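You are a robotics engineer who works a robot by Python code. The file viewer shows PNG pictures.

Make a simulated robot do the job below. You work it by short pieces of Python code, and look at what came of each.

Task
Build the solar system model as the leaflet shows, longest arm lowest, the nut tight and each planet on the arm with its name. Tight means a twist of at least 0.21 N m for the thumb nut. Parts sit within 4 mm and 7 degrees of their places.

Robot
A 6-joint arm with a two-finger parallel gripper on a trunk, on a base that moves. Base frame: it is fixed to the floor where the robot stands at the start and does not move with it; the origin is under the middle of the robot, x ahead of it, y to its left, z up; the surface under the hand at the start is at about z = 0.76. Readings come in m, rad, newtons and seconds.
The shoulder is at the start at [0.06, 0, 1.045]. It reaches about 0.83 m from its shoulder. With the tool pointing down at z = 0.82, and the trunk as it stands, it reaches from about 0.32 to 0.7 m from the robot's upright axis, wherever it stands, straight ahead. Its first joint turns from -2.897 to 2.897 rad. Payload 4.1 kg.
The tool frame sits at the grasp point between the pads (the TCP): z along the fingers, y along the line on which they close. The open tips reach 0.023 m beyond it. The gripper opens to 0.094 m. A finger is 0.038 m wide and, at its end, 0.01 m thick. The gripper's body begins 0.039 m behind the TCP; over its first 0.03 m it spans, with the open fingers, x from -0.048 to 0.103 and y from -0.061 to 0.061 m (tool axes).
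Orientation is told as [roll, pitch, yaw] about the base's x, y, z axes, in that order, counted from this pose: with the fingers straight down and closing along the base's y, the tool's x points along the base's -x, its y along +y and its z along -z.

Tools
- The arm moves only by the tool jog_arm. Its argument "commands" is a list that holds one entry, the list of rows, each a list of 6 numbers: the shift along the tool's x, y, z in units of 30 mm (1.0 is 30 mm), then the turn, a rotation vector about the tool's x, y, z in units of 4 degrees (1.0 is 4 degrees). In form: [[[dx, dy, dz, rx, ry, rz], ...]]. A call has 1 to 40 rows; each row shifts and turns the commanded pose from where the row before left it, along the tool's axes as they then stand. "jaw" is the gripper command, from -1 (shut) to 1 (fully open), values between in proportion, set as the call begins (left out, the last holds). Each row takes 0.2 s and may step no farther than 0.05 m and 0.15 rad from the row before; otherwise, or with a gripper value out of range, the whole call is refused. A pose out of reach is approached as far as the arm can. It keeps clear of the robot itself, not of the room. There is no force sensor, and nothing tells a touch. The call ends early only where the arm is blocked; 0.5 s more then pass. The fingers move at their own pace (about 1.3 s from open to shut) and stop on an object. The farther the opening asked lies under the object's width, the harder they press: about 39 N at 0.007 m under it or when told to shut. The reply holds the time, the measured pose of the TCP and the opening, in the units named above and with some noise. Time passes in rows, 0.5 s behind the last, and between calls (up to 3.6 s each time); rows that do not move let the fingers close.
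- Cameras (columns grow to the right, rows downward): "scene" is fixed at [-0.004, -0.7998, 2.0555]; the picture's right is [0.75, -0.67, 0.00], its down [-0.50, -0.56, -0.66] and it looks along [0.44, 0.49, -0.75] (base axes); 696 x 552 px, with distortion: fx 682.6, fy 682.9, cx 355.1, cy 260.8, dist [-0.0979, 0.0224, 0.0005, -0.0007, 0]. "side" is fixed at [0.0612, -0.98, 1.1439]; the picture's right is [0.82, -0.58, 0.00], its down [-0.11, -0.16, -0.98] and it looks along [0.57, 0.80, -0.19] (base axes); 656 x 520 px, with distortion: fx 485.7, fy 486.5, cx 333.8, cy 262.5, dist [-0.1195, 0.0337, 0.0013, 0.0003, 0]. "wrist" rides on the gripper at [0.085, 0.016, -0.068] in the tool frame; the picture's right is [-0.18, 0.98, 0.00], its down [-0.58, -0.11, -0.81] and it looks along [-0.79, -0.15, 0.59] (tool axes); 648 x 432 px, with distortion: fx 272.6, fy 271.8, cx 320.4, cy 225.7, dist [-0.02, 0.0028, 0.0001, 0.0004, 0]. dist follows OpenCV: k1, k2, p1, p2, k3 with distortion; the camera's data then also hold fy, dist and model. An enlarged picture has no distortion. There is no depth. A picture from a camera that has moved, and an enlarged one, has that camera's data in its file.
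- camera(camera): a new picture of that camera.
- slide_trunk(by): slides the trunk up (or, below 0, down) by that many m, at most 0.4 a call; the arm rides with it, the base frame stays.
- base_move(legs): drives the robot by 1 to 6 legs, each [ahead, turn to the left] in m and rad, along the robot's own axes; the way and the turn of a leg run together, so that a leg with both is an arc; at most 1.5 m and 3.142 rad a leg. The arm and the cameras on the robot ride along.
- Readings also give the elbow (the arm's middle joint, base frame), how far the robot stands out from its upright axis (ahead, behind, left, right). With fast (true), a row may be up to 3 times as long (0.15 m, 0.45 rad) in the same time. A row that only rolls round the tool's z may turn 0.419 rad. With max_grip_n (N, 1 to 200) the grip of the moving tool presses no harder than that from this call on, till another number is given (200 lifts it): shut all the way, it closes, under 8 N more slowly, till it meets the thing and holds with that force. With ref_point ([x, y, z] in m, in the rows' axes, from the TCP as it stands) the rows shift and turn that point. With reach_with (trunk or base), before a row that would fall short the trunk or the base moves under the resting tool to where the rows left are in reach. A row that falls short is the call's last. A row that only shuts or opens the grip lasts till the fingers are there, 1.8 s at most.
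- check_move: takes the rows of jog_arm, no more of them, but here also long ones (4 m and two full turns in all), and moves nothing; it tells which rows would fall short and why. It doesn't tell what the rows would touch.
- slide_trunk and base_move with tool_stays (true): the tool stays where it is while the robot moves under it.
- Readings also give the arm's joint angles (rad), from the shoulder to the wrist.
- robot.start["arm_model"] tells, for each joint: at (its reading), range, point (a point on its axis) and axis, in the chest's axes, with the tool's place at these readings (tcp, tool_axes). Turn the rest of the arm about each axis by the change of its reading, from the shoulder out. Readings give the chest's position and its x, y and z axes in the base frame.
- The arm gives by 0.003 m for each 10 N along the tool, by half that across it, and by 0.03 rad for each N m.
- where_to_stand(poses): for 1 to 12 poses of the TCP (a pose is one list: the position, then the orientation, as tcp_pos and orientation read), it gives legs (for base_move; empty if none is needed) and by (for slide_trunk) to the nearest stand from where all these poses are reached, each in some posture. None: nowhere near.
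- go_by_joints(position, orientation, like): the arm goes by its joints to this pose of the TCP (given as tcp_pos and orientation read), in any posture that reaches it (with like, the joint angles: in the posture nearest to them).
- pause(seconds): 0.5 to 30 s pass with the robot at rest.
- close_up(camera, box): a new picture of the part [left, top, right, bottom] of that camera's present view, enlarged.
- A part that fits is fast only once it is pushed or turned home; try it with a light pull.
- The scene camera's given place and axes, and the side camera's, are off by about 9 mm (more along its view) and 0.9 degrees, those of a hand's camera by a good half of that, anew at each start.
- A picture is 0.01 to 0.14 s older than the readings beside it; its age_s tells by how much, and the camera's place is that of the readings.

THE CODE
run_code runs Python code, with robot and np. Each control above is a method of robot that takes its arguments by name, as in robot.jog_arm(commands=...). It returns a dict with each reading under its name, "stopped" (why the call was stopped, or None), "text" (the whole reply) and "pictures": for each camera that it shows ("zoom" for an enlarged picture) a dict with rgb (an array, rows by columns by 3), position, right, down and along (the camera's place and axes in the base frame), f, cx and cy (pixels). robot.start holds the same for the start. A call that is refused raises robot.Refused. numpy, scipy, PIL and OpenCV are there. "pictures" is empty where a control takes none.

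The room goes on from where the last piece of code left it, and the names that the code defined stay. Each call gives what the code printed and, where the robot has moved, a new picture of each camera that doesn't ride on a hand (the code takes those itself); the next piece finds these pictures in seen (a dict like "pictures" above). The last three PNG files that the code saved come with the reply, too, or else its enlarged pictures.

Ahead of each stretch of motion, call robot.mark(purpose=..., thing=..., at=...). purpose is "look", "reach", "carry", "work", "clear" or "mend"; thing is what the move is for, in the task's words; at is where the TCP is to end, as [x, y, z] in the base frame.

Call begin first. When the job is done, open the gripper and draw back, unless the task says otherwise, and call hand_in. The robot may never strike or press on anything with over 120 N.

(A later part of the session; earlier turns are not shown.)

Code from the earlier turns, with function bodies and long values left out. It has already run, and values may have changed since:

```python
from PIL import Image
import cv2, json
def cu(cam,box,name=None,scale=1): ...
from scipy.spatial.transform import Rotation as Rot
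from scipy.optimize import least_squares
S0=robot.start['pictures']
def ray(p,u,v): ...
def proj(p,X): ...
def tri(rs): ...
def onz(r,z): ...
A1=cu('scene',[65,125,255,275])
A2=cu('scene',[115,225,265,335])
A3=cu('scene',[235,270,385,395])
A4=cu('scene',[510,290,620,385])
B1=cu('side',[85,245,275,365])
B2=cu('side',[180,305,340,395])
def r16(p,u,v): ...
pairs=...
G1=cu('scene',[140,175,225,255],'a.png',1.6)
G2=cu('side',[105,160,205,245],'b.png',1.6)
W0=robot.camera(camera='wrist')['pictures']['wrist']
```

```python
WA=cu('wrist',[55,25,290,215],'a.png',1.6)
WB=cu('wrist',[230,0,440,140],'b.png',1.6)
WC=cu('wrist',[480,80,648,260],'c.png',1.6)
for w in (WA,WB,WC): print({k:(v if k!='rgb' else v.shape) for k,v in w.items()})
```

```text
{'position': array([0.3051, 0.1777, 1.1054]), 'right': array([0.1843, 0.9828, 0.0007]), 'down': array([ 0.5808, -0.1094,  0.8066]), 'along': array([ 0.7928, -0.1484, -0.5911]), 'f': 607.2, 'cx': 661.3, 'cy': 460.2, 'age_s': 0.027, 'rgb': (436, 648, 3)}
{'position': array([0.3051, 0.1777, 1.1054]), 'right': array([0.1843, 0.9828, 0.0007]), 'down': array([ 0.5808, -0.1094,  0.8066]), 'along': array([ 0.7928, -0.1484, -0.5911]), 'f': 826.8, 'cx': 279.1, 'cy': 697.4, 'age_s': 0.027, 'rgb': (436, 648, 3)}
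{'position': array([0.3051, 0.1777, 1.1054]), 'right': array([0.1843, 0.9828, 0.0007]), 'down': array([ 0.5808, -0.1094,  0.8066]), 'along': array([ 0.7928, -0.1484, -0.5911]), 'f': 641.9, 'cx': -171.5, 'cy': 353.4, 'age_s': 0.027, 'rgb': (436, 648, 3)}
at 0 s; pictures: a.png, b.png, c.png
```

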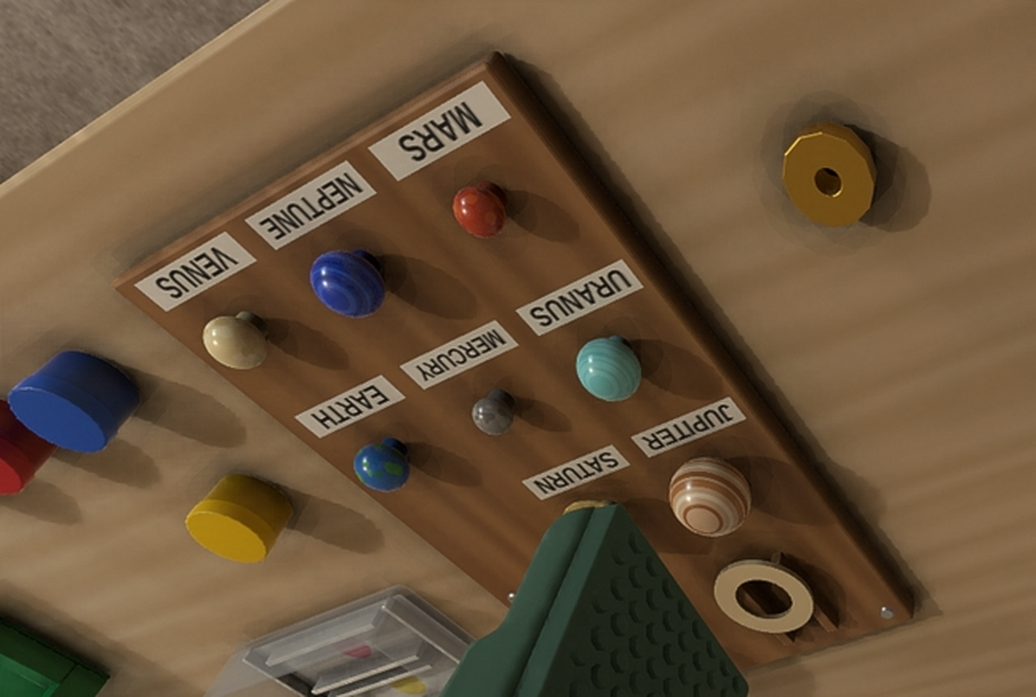

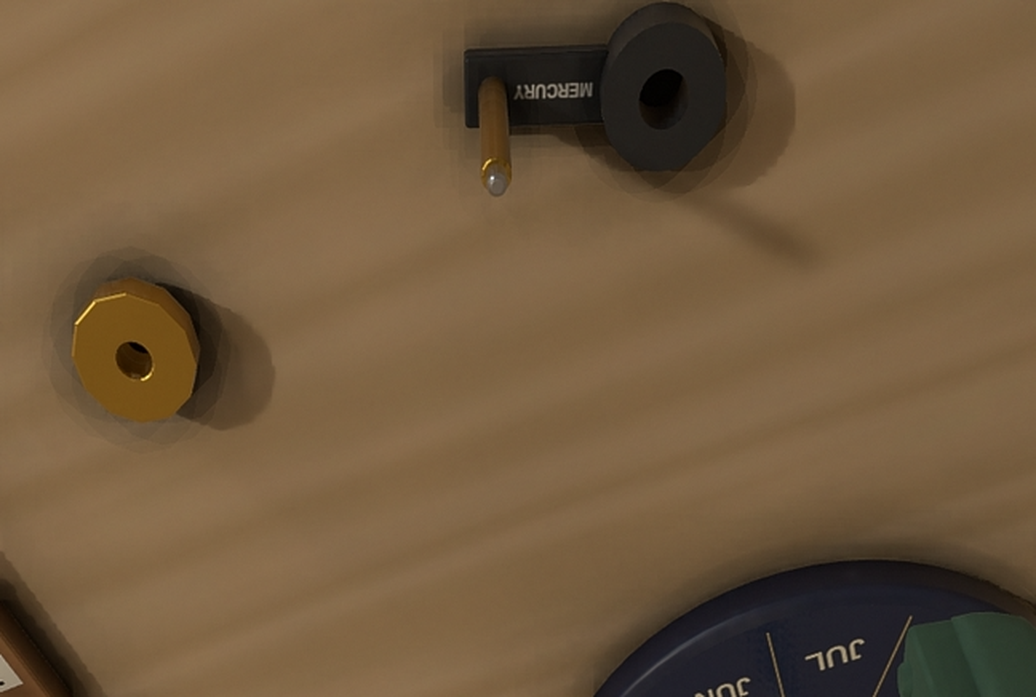

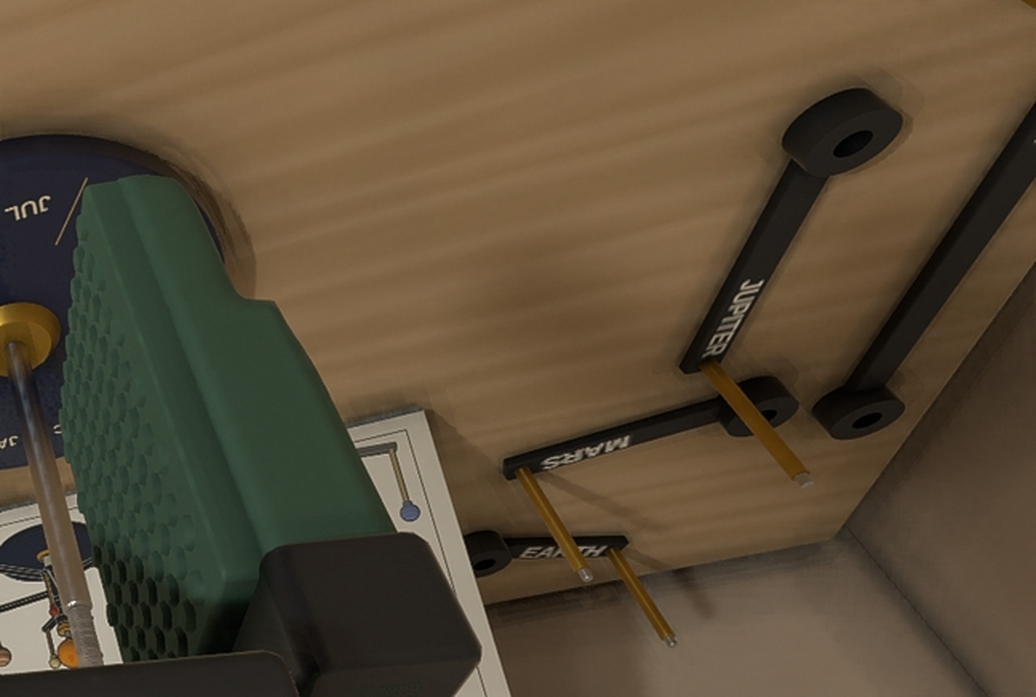

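```python
R0=np.diag([-1.,1,-1])
def Rof(o): return Rot.from_euler('xyz',o).as_matrix()@R0
def oof(R): return Rot.from_matrix(R@R0).as_euler('xyz')
def camR(p):
    M=np.array([p['right'],p['down'],p['along']],float).T
    U,_,Vt=np.linalg.svd(M); return U@Vt
ST={'pos':np.array(robot.start['tcp_pos']),'R':Rof(robot.start['orientation']),'open':robot.start['opening'],'r':robot.start}
CAL={'scene':np.zeros(6),'side':np.zeros(6),'wrist':np.zeros(6)}
def camname(p):
    q=np.array(p['position'])
    if np.linalg.norm(q-S0['scene']['position'])<1e-3: return 'scene'
    if np.linalg.norm(q-S0['side']['position'])<1e-3: return 'side'
    return 'wrist'
def corr(pos,R,c): return pos+R@c[:3], R@Rot.from_rotvec(c[3:]).as_matrix()
def C(p):
    "calibrated copy of a picture's camera"
    pos,R=corr(np.array(p['position'],float),camR(p),CAL[camname(p)])
    q=dict(p); q.update(position=pos,right=R[:,0],down=R[:,1],along=R[:,2]); return q
OBS=[]
def obs(name,p,u,v,s=1.6,sig=1.5,tool=None):
    u=(u+.5)/s-.5; v=(v+.5)/s-.5
    assert 'dist' not in p
    OBS.append(dict(name=name,cam=camname(p),xn=np.array([(u-p['cx'])/p['f'],(v-p['cy'])/p['f']]),pos=np.array(p['position'],float),R=camR(p),sig=sig/s/p['f'],
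       tp=ST['pos'].copy(),tR=ST['R'].copy(),op=ST['open']))
for k,(a,b) in pairs.items():
    obs(k,*a,sig=2);obs(k,*b,sig=2)
for k,u,v in [('mars',479,210),('neptune',347,284),('venus',235,342),('earth',381,465),('mercury',492,413),('uranus',608,369),('jupiter',709,497),('ring',763,596),('screw1',886,612)]: obs(k,WA,u,v,sig=1.5)
obs('screw1',A3,582,71);obs('screw1',B2,685,259)
obs('screw2',A3,973,296);obs('screw2',B2,1002,358)
obs('screw3',A3,827,456);obs('screw3',B2,836,421)
obs('nut',WB,134,361);obs('mer hub',WB,663,99);obs('mer tip',WB,497,184,sig=3)
obs('jup hub',WC,853,143);obs('jup hub',B1,606,331,sig=2)
obs('ura hub',WC,867,417);obs('jup tip',WC,808,483,sig=2.5);obs('mars tip',WC,587,578,sig=2.5);obs('earth tip',WC,672,643,sig=2.5);obs('earth tip',A1,1063,4,sig=3)
obs('T:led',G1,572,394);obs('T:led',G2,630,306)
obs('T:s1',G1,478,521,sig=2);obs('T:s1',G2,541,425,sig=2)
obs('T:s2',G1,426,470,sig=2);obs('T:s2',G2,519,422,sig=2)
obs('T:s3',G1,300,346,sig=2);obs('T:s3',G2,470,413,sig=2)
obs('T:s4',G1,250,296,sig=2);obs('T:s4',G2,450,410,sig=2)
obs('F:a',G1,638,609);obs('F:a',G2,645,494)
obs('F:b',G1,731,557);obs('F:b',G2,732,491)
WD=cu('wrist',[100,140,260,330],'a.png',1.6)
WE=cu('wrist',[340,110,530,310],'b.png',1.6)
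```

```text
at 0 s; pictures: a.png, b.png
```

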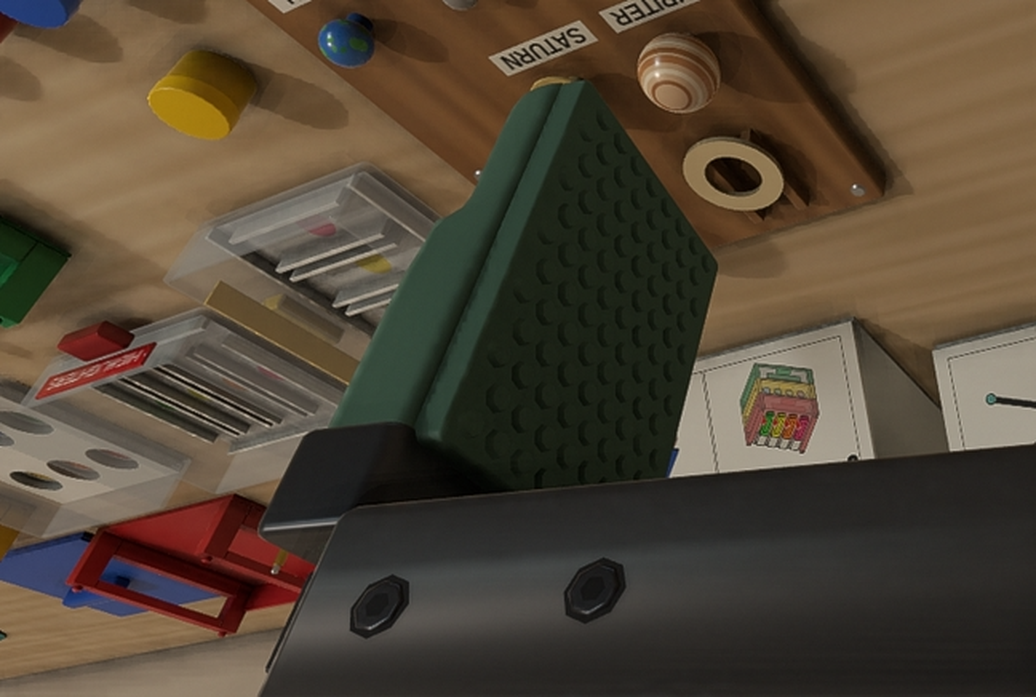

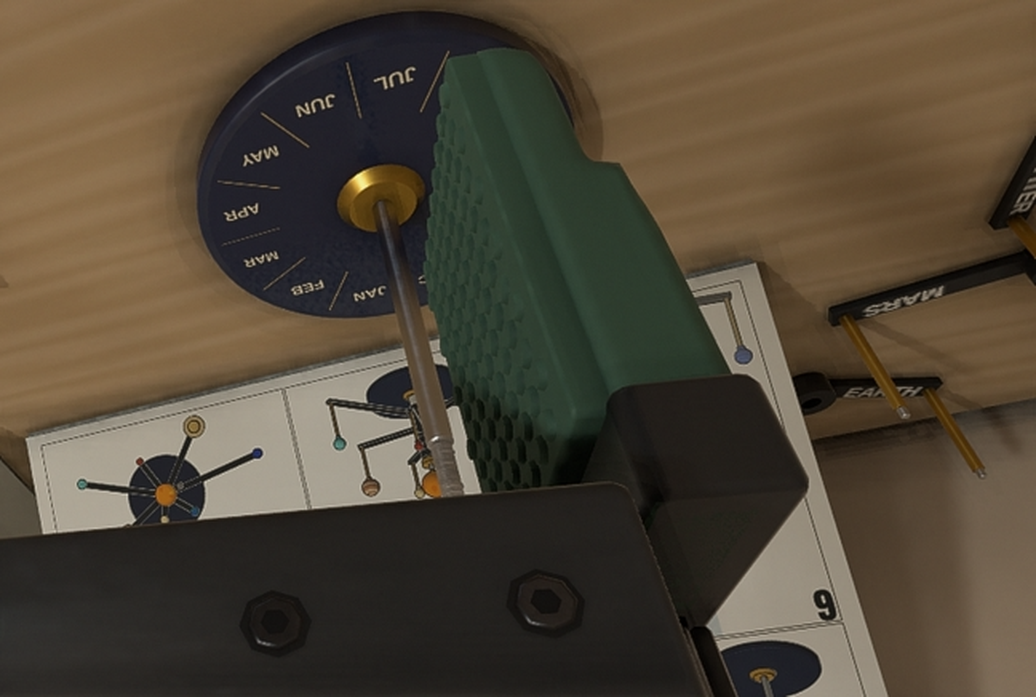

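```python
obs('T:s1',WD,380,606,sig=5);obs('T:s2',WD,595,590,sig=5);obs('T:s3',WE,276,622,sig=5);obs('T:s4',WE,546,602,sig=5)
obs('K:i-+',WD,586,79,sig=6);obs('K:i--',WD,719,266,sig=6);obs('K:i++',WE,447,55,sig=6)
obs('K:o-+',G2,611,736,sig=4);obs('K:o--',G2,777,724,sig=4);obs('K:o-+',G1,635,817,sig=4);obs('K:o--',G1,800,723,sig=4)
obs('K:i++',G2,495,696,sig=4);obs('K:i++',G1,338,519,sig=4)
L2=cu('side',[240,255,350,320]);L1=cu('scene',[260,165,380,255])
for k,a,b,c in [('L nep',(558,465),(592,491),(257,454)),('L sat',(630,596),(644,587),(194,426)),('L ura',(880,658),(861,572),(82,484)),('L sun',(745,518),(750,485),(166,494)),
                ('L ura2',(428,377),(490,451),(339,443)),('L jup2',(424,269),(498,361),(371,487))]:
    obs(k,L1,*a);obs(k,L2,*b);obs(k,WE,*c)
obs('L nep3',A1,1067,282);obs('L nep3',B1,905,284);obs('L nep3',WC,409,511)
obs('sat hub',A4,631,267)
OBS.pop()
def known(name,op):
    sy=1 if name[3]=='+' else -1; sx=1 if name[4]=='+' else -1
    return np.array([sx*0.019,sy*(op/2+(0.01 if name[2]=='o' else 0)),0.023])
PTS={}
SAMEZ=[['nep hub','ven hub','mer hub','mars hub','ura hub','jup hub'],['screw1','screw2','screw3']]
def BA(verbose=True):
    names=sorted({o['name'] for o in OBS if not o['name'].startswith('K:')})
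    names=[n for n in names if sum(o['name']==n for o in OBS)>=2]
    idx={n:i for i,n in enumerate(names)}
    use=[o for o in OBS if o['name'] in idx or o['name'].startswith('K:')]
    P0=[]
    for n in names:
        if n in PTS: P0.append(PTS[n]); continue
        rs=[]
        for o in use:
            if o['name']!=n: continue
            pos,R=corr(o['pos'],o['R'],CAL[o['cam']]); d=R@np.r_[o['xn'],1]; d/=np.linalg.norm(d)
            if n[:2] in('T:','F:'): pos=o['tR'].T@(pos-o['tp']); d=o['tR'].T@d
            rs.append((pos,d))
        P0.append(tri(rs)[0])
    cams=['scene','side','wrist']
    x0=np.r_[np.concatenate([CAL[c] for c in cams]),np.ravel(P0)]
    def res(x,det=False):
        cal={c:x[6*i:6*i+6] for i,c in enumerate(cams)}; P=x[18:].reshape(-1,3); out=[]
        dR={c:Rot.from_rotvec(cal[c][3:]).as_matrix() for c in cams}
        for o in use:
            n=o['name']
            X=known(n,o['op']) if n[:2]=='K:' else P[idx[n]]
            if n[:2] in('T:','F:','K:'): X=o['tp']+o['tR']@X
            c=dR[o['cam']].T@(o['R'].T@(X-o['pos'])-cal[o['cam']][:3])
            out.append((c[:2]/c[2]-o['xn'])/o['sig'])
        if det: return out
        for c in cams:
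            k=0.55 if c=='wrist' else 1
            out.append(cal[c][:3]/(np.array([.005,.005,.009])*k)); out.append(cal[c][3:]/(np.radians(.6)*k))
        g=lambda n:P[idx[n]]
        for grp in SAMEZ:
            z=np.array([g(n)[2] for n in grp if n in idx]); out.append((z-z.mean())/0.0003)
        s=[g('T:s%d'%i) for i in (1,2,3,4)]
        out.append(np.array([s[0][1]+s[3][1],s[1][1]+s[2][1]]+[s[i][j]-s[0][j] for i in(1,2,3) for j in(0,2)])/0.0001)
        a,b=g('F:a'),g('F:b'); out.append(np.array([a[0]+b[0],a[1]-b[1],a[2]-b[2]])/0.0002)
        return np.concatenate(out)
    sol=least_squares(res,x0,x_scale=0.001,loss='soft_l1',f_scale=2)
    for i,c in enumerate(cams): CAL[c]=sol.x[6*i:6*i+6].copy()
    cov=np.linalg.inv(sol.jac.T@sol.jac); sd=np.sqrt(np.diag(cov))
    for n in names: PTS[n]=sol.x[18+3*idx[n]:21+3*idx[n]].copy()
    if verbose:
        for i,c in enumerate(cams): print(c,CAL[c][:3]*1000,np.degrees(CAL[c][3:]),'sd',np.round(sd[6*i:6*i+3]*1000,1),np.round(np.degrees(sd[6*i+3:6*i+6]),2))
        for n in names: print(n,PTS[n],np.round(sd[18+3*idx[n]:21+3*idx[n]]*1000,1))
        for o,r in zip(use,res(sol.x,True)):
            if np.abs(r).max()>2: print('  big',o['name'],o['cam'],r)
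        print('cost',sol.cost,len(use))
BA()
```

```text
scene [-2.2936  8.0911  1.3974] [-0.041   0.7608 -0.4538] sd [3.1 3.4 5.9] [0.14 0.13 0.16]
side [ 5.2299 -0.9435  9.7051] [ 0.859  -0.0491  0.1299] sd [2.7 2.  4.8] [0.1  0.13 0.15]
wrist [ 5.6141  1.7902 -5.8915] [ 0.3039 -0.2784  0.093 ] sd [0.3 0.5 0.7] [0.16 0.15 0.12]
F:a [ 0.01   -0.0622 -0.0322] [0.2 0.5 0.5]
F:b [-0.01   -0.0622 -0.0321] [0.2 0.5 0.5]
L jup2 [0.7788 0.2378 0.8297] [2.  1.4 1.4]
L nep [0.7745 0.1756 0.8016] [1.9 1.4 1.4]
L nep3 [0.725  0.4264 0.8048] [2.1 2.  1.6]
L sat [0.7698 0.1395 0.7805] [1.9 1.4 1.5]
L sun [0.7931 0.1177 0.8124] [2.  1.4 1.4]
L ura [0.7952 0.0641 0.7977] [2.  1.5 1.5]
L ura2 [0.767  0.2233 0.8055] [1.9 1.4 1.4]
T:led [ 0.0066 -0.0485 -0.0745] [0.4 0.6 0.7]
T:s1 [ 0.026  -0.0391 -0.0475] [0.3 0.3 0.5]
T:s2 [ 0.026  -0.0215 -0.0475] [0.3 0.2 0.5]
T:s3 [ 0.026   0.0215 -0.0475] [0.3 0.2 0.5]
T:s4 [ 0.026   0.0391 -0.0475] [0.3 0.3 0.5]
earth [ 0.499  -0.1366  0.7849] [1.2 1.5 1.3]
earth tip [0.8351 0.5772 0.827 ] [4.  3.9 3. ]
jup hub [0.5763 0.5357 0.7744] [1.8 2.4 1.4]
jup tip [0.691  0.5516 0.8376] [2.4 2.9 1.8]
jupiter [ 0.5336 -0.0078  0.7921] [1.1 1.2 1.2]
mars [ 0.4166 -0.0314  0.7831] [1.  1.1 1.2]
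mars hub [0.7238 0.5859 0.7744] [2.5 3.1 1.4]
mars tip [0.7528 0.4997 0.8336] [2.5 2.6 1.8]
mer hub [0.4049 0.2099 0.7745] [0.8 0.7 1.3]
mer tip [0.3991 0.1748 0.8177] [0.8 0.8 1.2]
mercury [ 0.487  -0.0779  0.7825] [1.1 1.3 1.3]
nep hub [0.3057 0.5225 0.7744] [1.3 2.5 1.4]
neptune [ 0.4287 -0.09    0.7861] [1.  1.3 1.2]
nut [0.4333 0.0815 0.774 ] [0.9 0.8 1.2]
ring [ 0.6021 -0.0173  0.7824] [1.4 1.3 1.4]
screw1 [0.6322 0.0325 0.7725] [1.4 1.3 1.4]
screw2 [ 0.6677 -0.128   0.7725] [1.7 1.7 1.4]
screw3 [ 0.5887 -0.1445  0.7724] [1.4 1.6 1.4]
shaft tip [0.6098 0.2469 0.9465] [1.5 2.  1.4]
spacer [0.3414 0.2303 0.7804] [1.  1.8 1.7]
sun [ 0.63   -0.1052  0.7998] [1.6 1.8 1.6]
ura hub [0.7345 0.6344 0.7743] [2.6 3.2 1.4]
uranus [ 0.4752 -0.0196  0.7867] [1.  1.1 1.2]
ven hub [0.345  0.3804 0.7744] [1.1 1.8 1.4]
ven tip [0.3864 0.4135 0.8224] [1.2 2.4 1.8]
venus [ 0.4408 -0.1483  0.7846] [1.2 1.5 1.2]
cost 21.51542136440024 115
at 0 s; pictures: 031_zoom.png, 032_zoom.png
```

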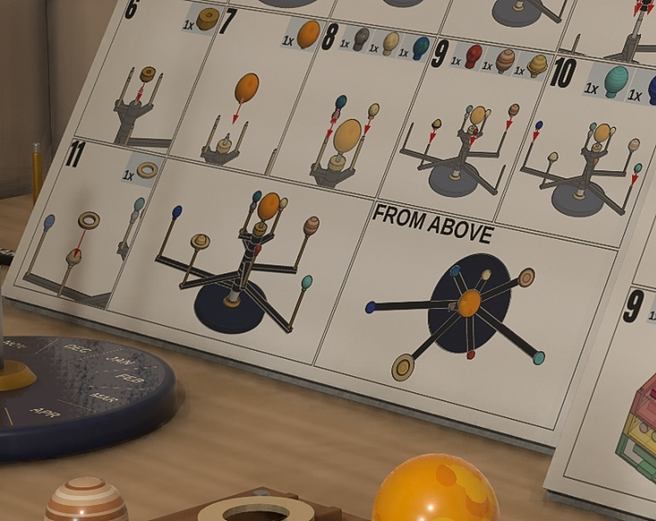

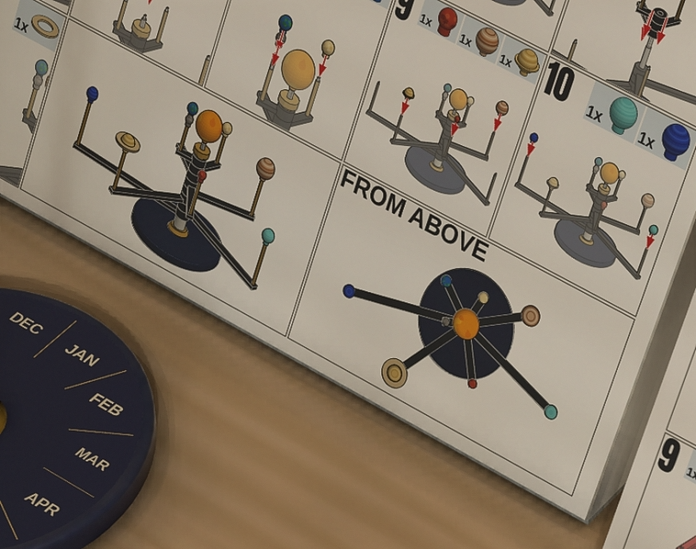

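```python
def rect(p,O,ex,ey,W,H,res):
    "image of the plane: pixel (i,j) -> O+ex*j*res+ey*i*res"
    jj,ii=np.meshgrid(np.arange(W),np.arange(H))
    X=O+jj.reshape(-1,1)*res*ex+ii.reshape(-1,1)*res*ey
    uv=proj(C(p),X).astype(np.float32).reshape(H,W,2)
    return cv2.remap(p['rgb'],uv[...,0],uv[...,1],cv2.INTER_CUBIC)
# top view: up = +x, left = +y
tiles=[cu('scene',b) for b in ([40,90,380,360],[220,220,560,490],[400,220,696,460])]
O=np.array([1.0,0.8,0.762]);W,H=1500,850
im=rect(S0['scene'],O,np.array([0,-1.,0]),np.array([-1.,0,0]),W,H,0.001)
for t in tiles:
    a=rect(t,O,np.array([0,-1.,0]),np.array([-1.,0,0]),W,H,0.001); m=cv2.erode((a.sum(2)>0).astype(np.uint8),np.ones((7,7)))>0; im[m]=a[m]
for y in np.arange(-0.7,0.81,0.1):
    j=int(round((0.8-y)*1000)); cv2.line(im,(j,0),(j,H),(255,255,255),1); cv2.putText(im,'%.1f'%y,(j+2,12),0,0.45,(255,255,0),1)
for x in np.arange(0.2,1.01,0.1):
    i=int(round((1.0-x)*1000)); cv2.line(im,(0,i),(W,i),(255,255,255),1); cv2.putText(im,'%.1f'%x,(2,i-2),0,0.45,(255,255,0),1)
Image.fromarray(im).save('a.png')
Lp=np.array([PTS[k] for k in PTS if k.startswith('L ')]); c=Lp.mean(0); n=np.linalg.svd(Lp-c)[2][2]; n=-n if n[0]>0 else n
ex=np.cross([0,0,1],n); ex/=np.linalg.norm(ex); ex=-ex if ex[1]>0 else ex; ey=np.cross(ex,n); ey=-ey if ey[2]>0 else ey
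print(n,ex,ey); LEAF=(c,n,ex,ey)
LZ=cu('scene',[310,185,375,250])
res=0.00015;O2=PTS['L sun']-ex*500*res-ey*400*res
im2=rect(LZ,O2,ex,ey,1000,800,res);Image.fromarray(im2).save('b.png')
LZ2=cu('scene',[262,160,325,225])
O3=PTS['L jup2']-ex*800*0.00012-ey*350*0.00012
im3=rect(LZ2,O3,ex,ey,1000,900,0.00012);Image.fromarray(im3).save('c.png')
```

```text
[-0.8463 -0.174   0.5035] [ 0.2014 -0.9795  0.    ] [-0.4932 -0.1014 -0.864 ]
at 0 s; pictures: a.png, b.png, c.png
```

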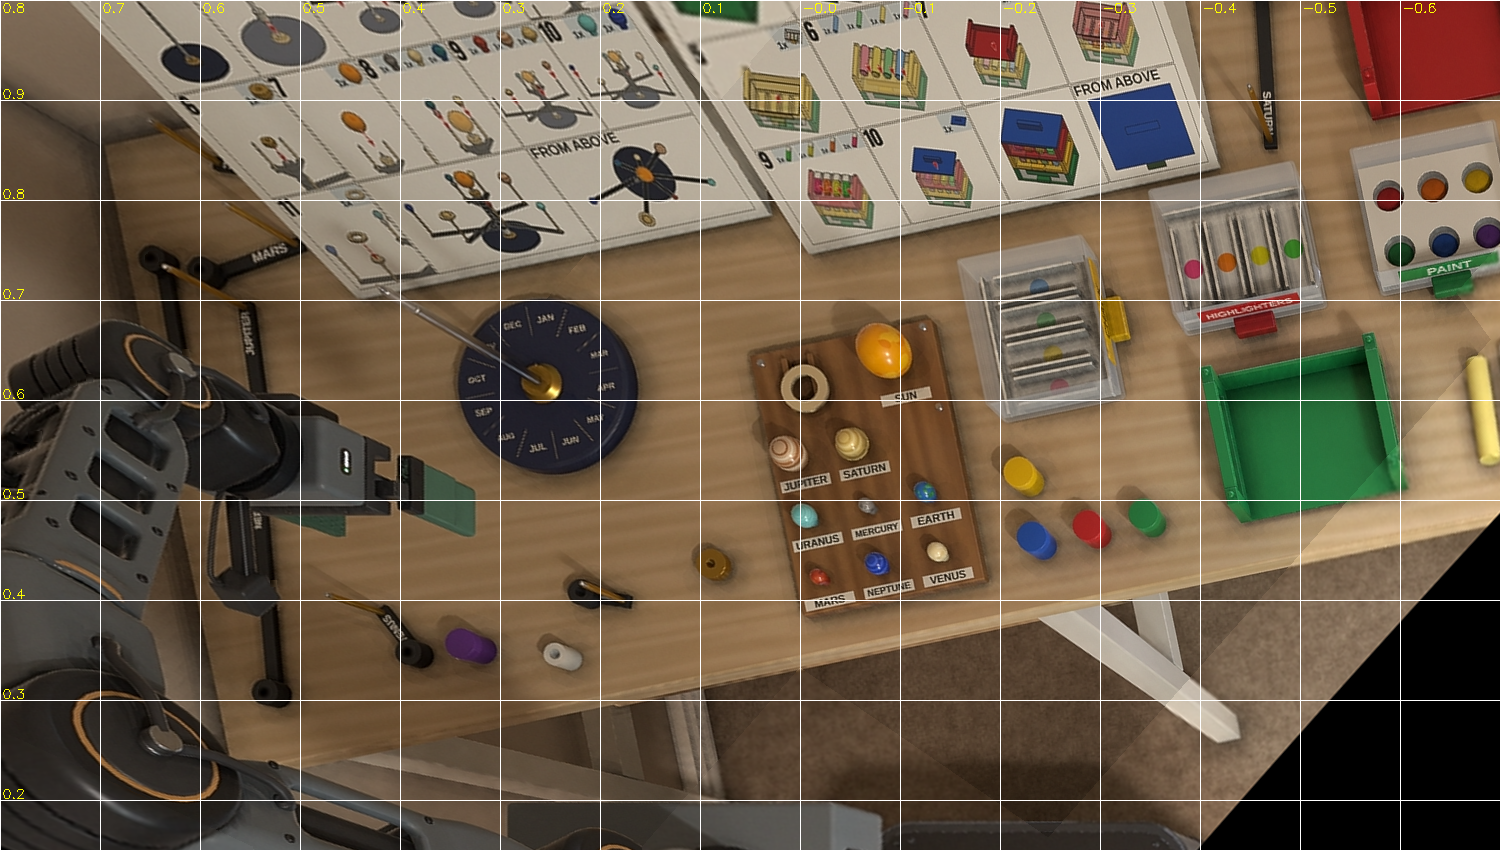

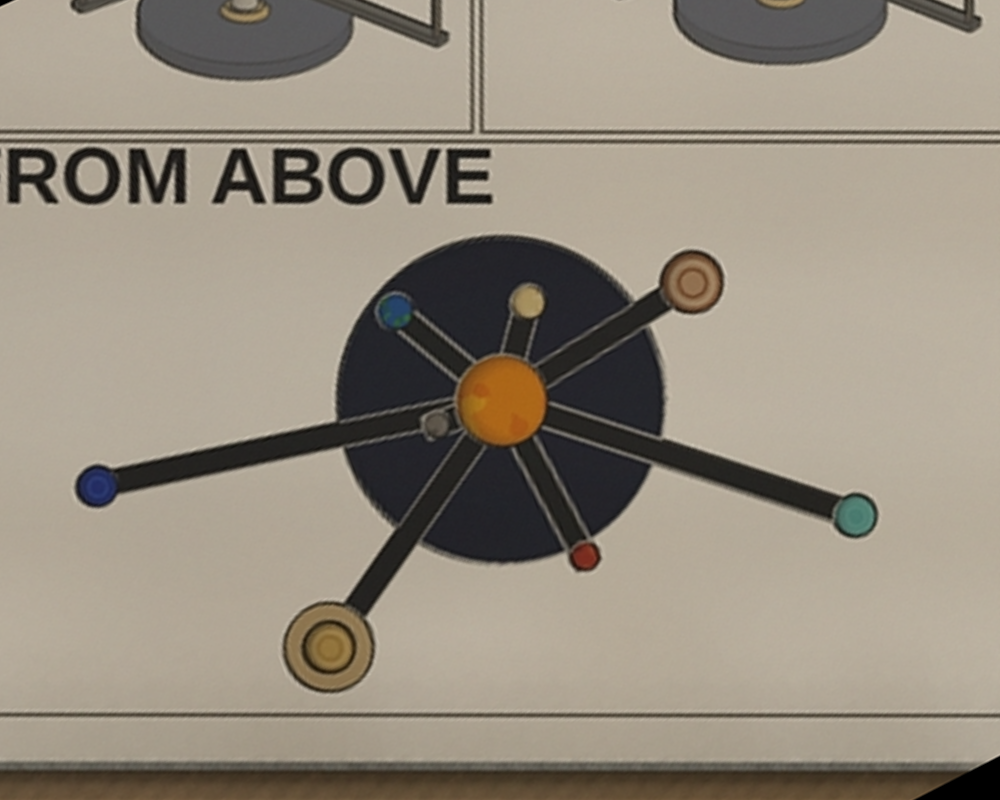

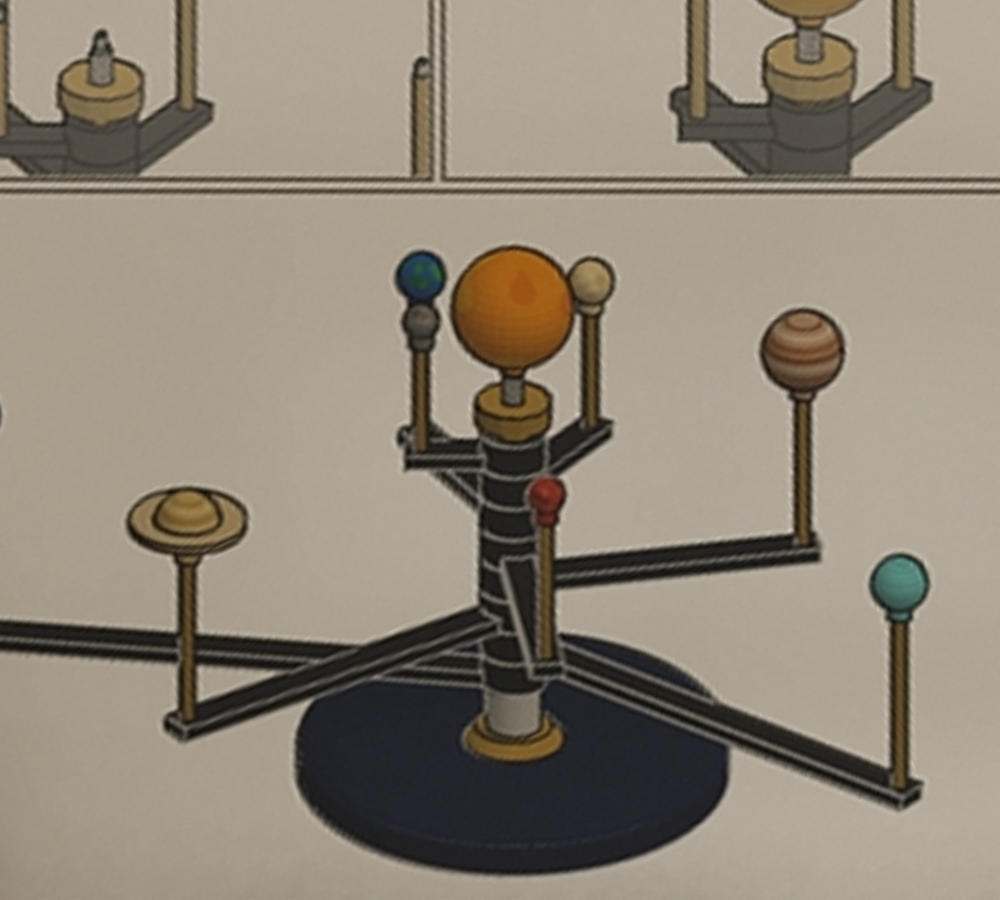

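```python
def zoomat(cam,X,half,ref=None):
    "enlarged picture centred on world point X; half = half-width in px of the plain picture"
    if cam=='wrist': p=ref if ref is not None else robot.camera(camera='wrist')['pictures']['wrist']
    else: p=S0[cam]
    u,v=proj(C(p),X); H,W=p['rgb'].shape[:2]; hv=half*H/W
    u=np.clip(u,half,W-half); v=np.clip(v,hv,H-hv)
    return cu(cam,[round(u-half),round(v-hv),round(u+half),round(v+hv)])
def elev(p,X,w,h,res,grid=0.005,lab=2):
    "true-scale picture on the upright plane through X that faces the camera"
    d=np.array(X)-C(p)['position']; d[2]=0; d/=np.linalg.norm(d); ex=np.array([d[1],-d[0],0]); ey=np.array([0,0,-1.])
    W,H=int(w/res),int(h/res); O=np.array(X)-ex*(W//2)*res-ey*(H//2)*res
    im=rect(p,O,ex,ey,W,H,res).copy()
    if grid:
        for k in range(int(np.ceil((O[2]-h)/grid)),int(O[2]/grid)+1):
            i=int(round((O[2]-k*grid)/res)); cv2.line(im,(0,i),(14 if k%lab else 25,i),(0,255,255),1); cv2.line(im,(W-14,i),(W,i),(0,255,255),1)
            if k%lab==0: cv2.putText(im,'%.0f'%(k*grid*1000),(27,i+4),0,0.4,(0,255,255),1)
        for k in range(-int(w/2/grid),int(w/2/grid)+1):
            j=int(round(W//2+k*grid/res)); cv2.line(im,(j,0),(j,20 if k==0 else 10),(0,255,255),1); cv2.line(im,(j,H-(20 if k==0 else 10)),(j,H),(0,255,255),1)
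    return im
def hcat(ims):
    H=max(i.shape[0] for i in ims); return np.hstack([np.pad(i,((0,H-i.shape[0]),(0,4),(0,0))) for i in ims])
def vcat(ims):
    W=max(i.shape[1] for i in ims); return np.vstack([np.pad(i,((0,4),(0,W-i.shape[1]),(0,0))) for i in ims])
def save(im,n): Image.fromarray(im).save(n)
SH=PTS['shaft tip'].copy()
ims=[]
for X in ([SH[0],SH[1],0.925],[SH[0],SH[1],0.785]):
    ims.append(elev(zoomat('side',X,40),X,0.05,0.07,0.0001))
X=[SH[0],SH[1],0.925];ims.append(elev(zoomat('scene',X,40),X,0.05,0.07,0.0001))
save(hcat(ims),'a.png')
ims=[]
for k in ('spacer','nut','mer hub'):
    X=PTS[k].copy();X[2]=0.772; ims.append(elev(zoomat('side',X,40),X,0.05,0.04,0.0001))
ims2=[]
for k in ('spacer','nut','mer hub'):
    X=PTS[k].copy(); p=zoomat('scene',X,40); ims2.append(rect(p,X+[0.025,0.025,0],np.array([0,-1.,0]),np.array([-1.,0,0]),500,500,0.0001))
save(vcat([hcat(ims),hcat(ims2)]),'b.png')
ims=[]
for k in ('mer tip','ven tip','mercury','sun'):
    X=PTS[k].copy(); ims.append(elev(zoomat('side',X,40),X,0.06 if k=='sun' else 0.03,0.07,0.0001))
save(hcat(ims),'c.png')
```

```text
at 0 s; pictures: a.png, b.png, c.png
```

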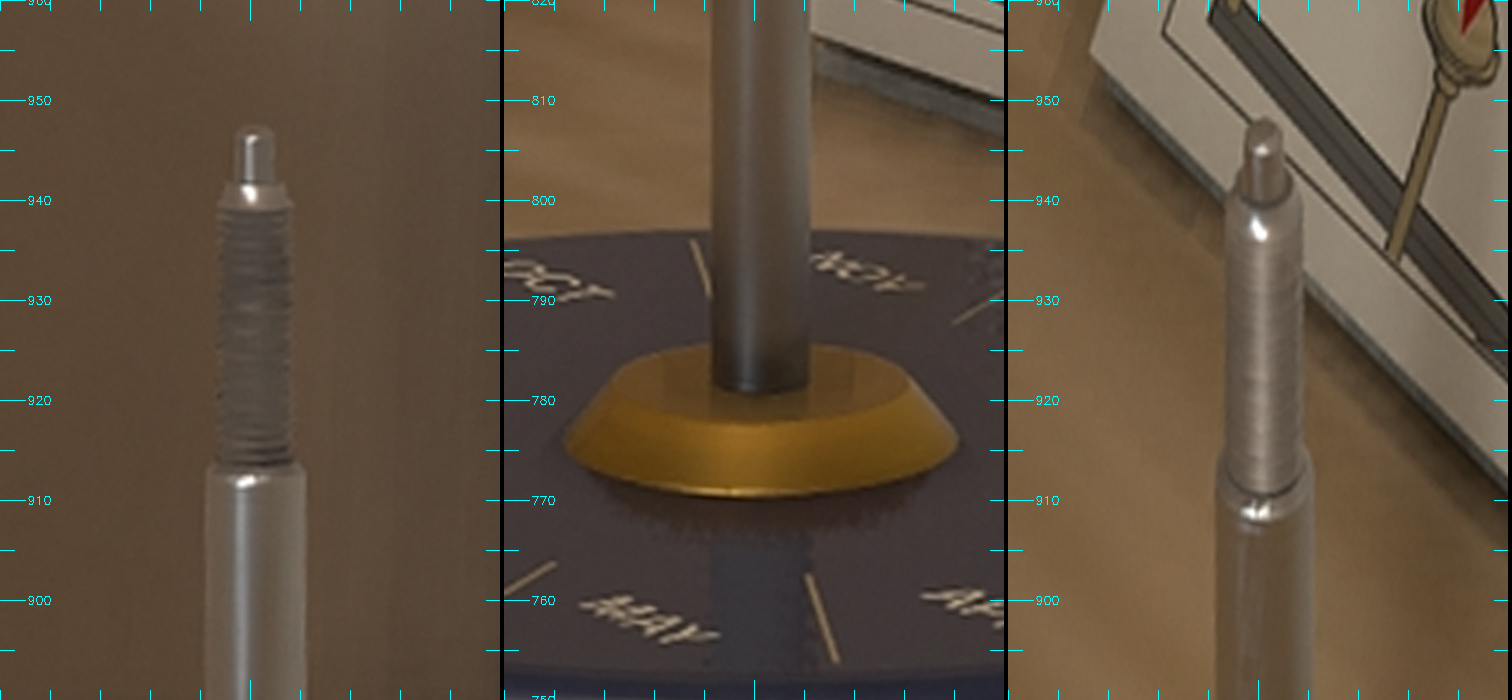

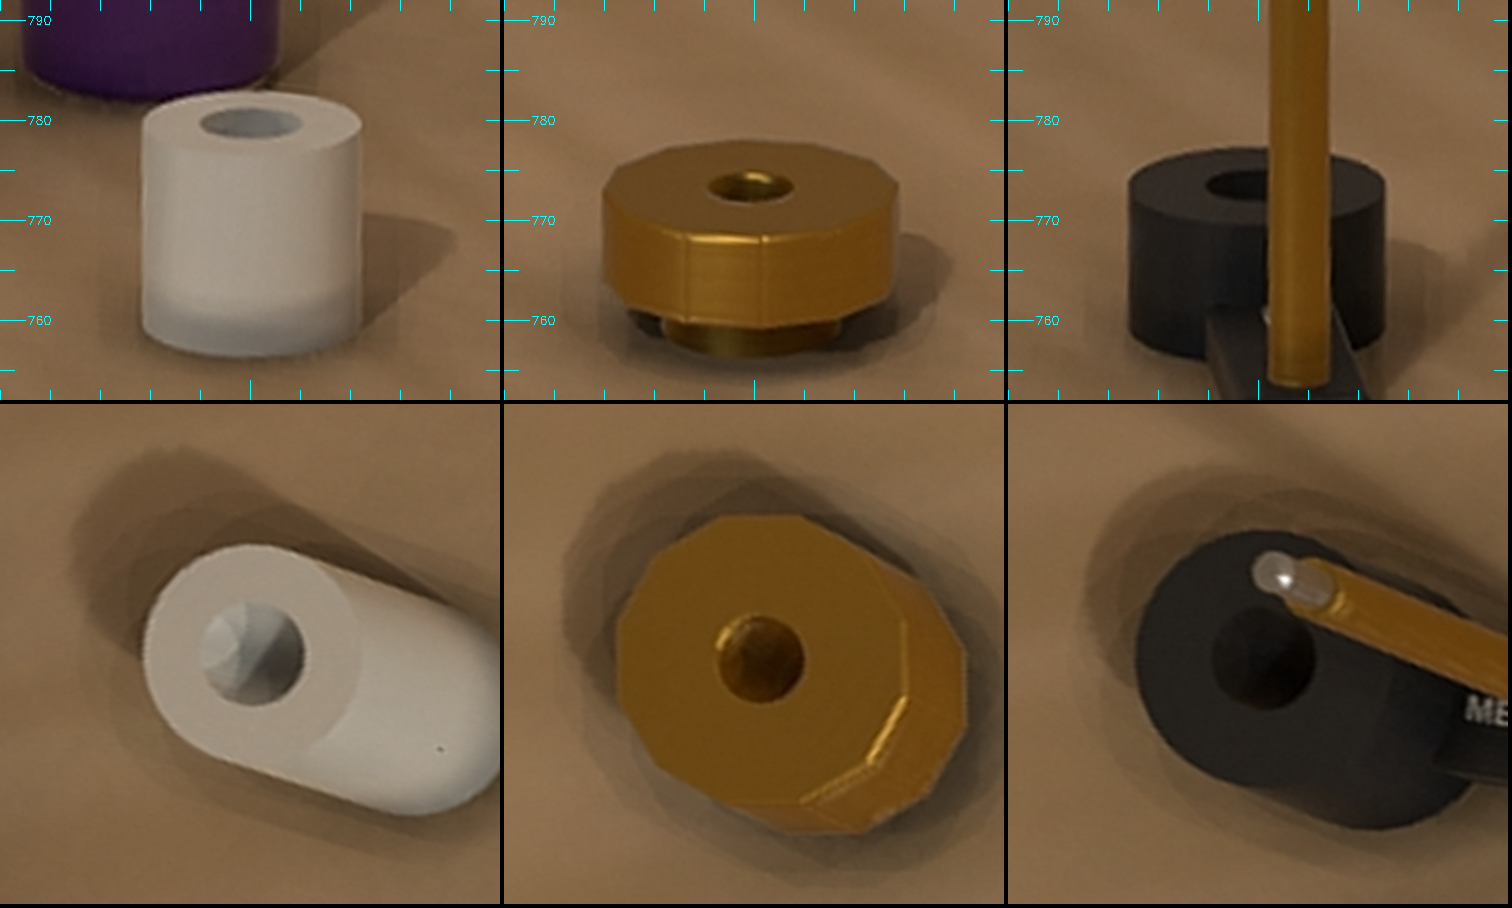

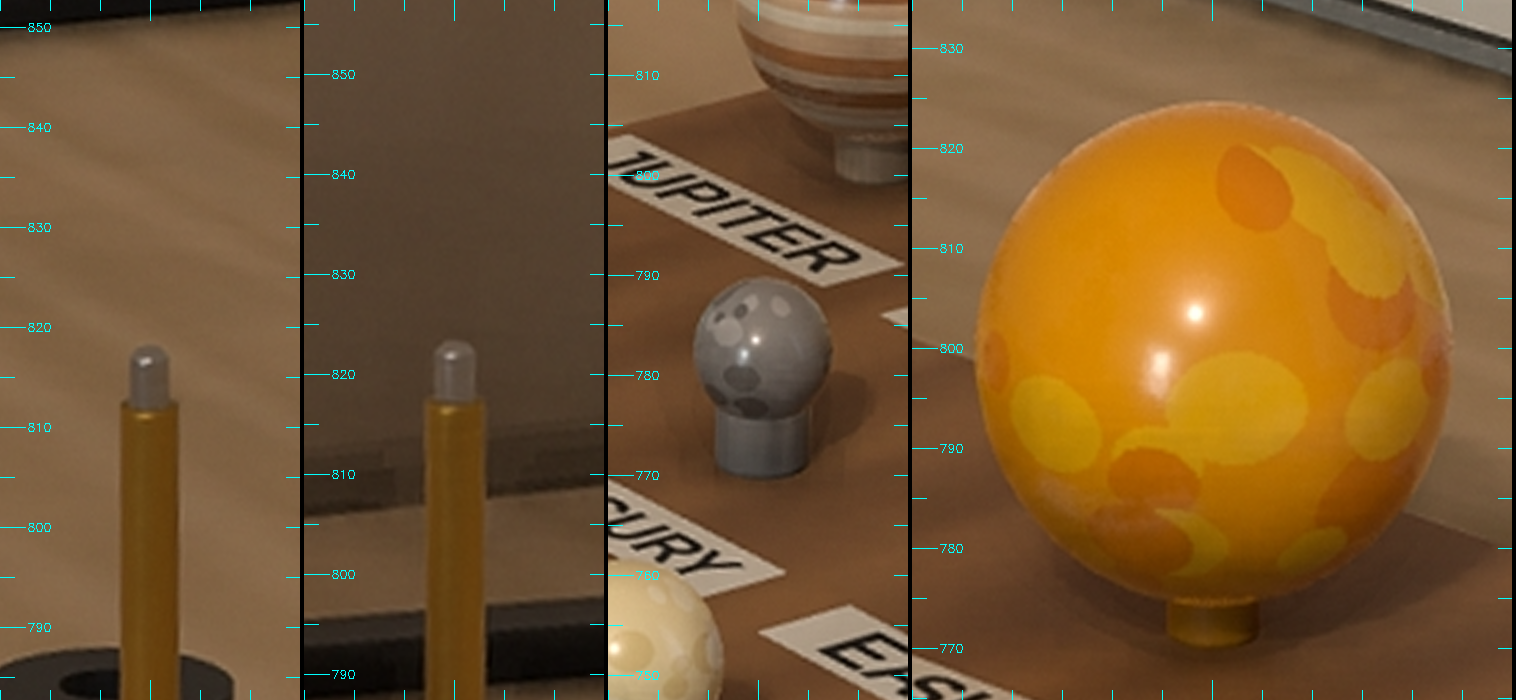

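```python
Z1=cu('scene',[0,290,340,552],'a.png',1.6)
Z2=cu('side',[0,230,330,520],'b.png',1.6)
Z3=cu('scene',[180,105,290,195],'c.png',1.6)
for nm,P in [('earth',[0.825,0.54,0.785,0,0,0.2]),('uranus',[0.68,0.62,0.785,0,0,0.2]),('saturn',[0.93,-0.467,0.785,0,0,0]),('mars',[0.735,0.55,0.785,0,0,0.2]),('nep',[0.37,0.53,0.785,0,0,0.1])]:
    r=robot.where_to_stand(poses=[P]);print(nm,r['text'])
```

```text
earth legs: [[0.0, 0.541], [0.4373, 0.0], [0.0, -0.279]]
by: 0.1
uranus legs: [[0.0, 0.644], [0.375, 0.0], [0.0, -0.644]]
by: 0.1
saturn legs: [[0.0, -0.862], [0.6915, 0.0], [0.0, 0.862]]
by: 0.1
mars legs: [[0.0, 0.644], [0.375, 0.0], [0.0, -0.644]]
by: 0.1
nep legs: [[0.0, 0.464], [0.1677, 0.0], [0.0, -0.464]]
by: 0.0
at 0 s; pictures: scene, side, a.png, b.png, c.png
```

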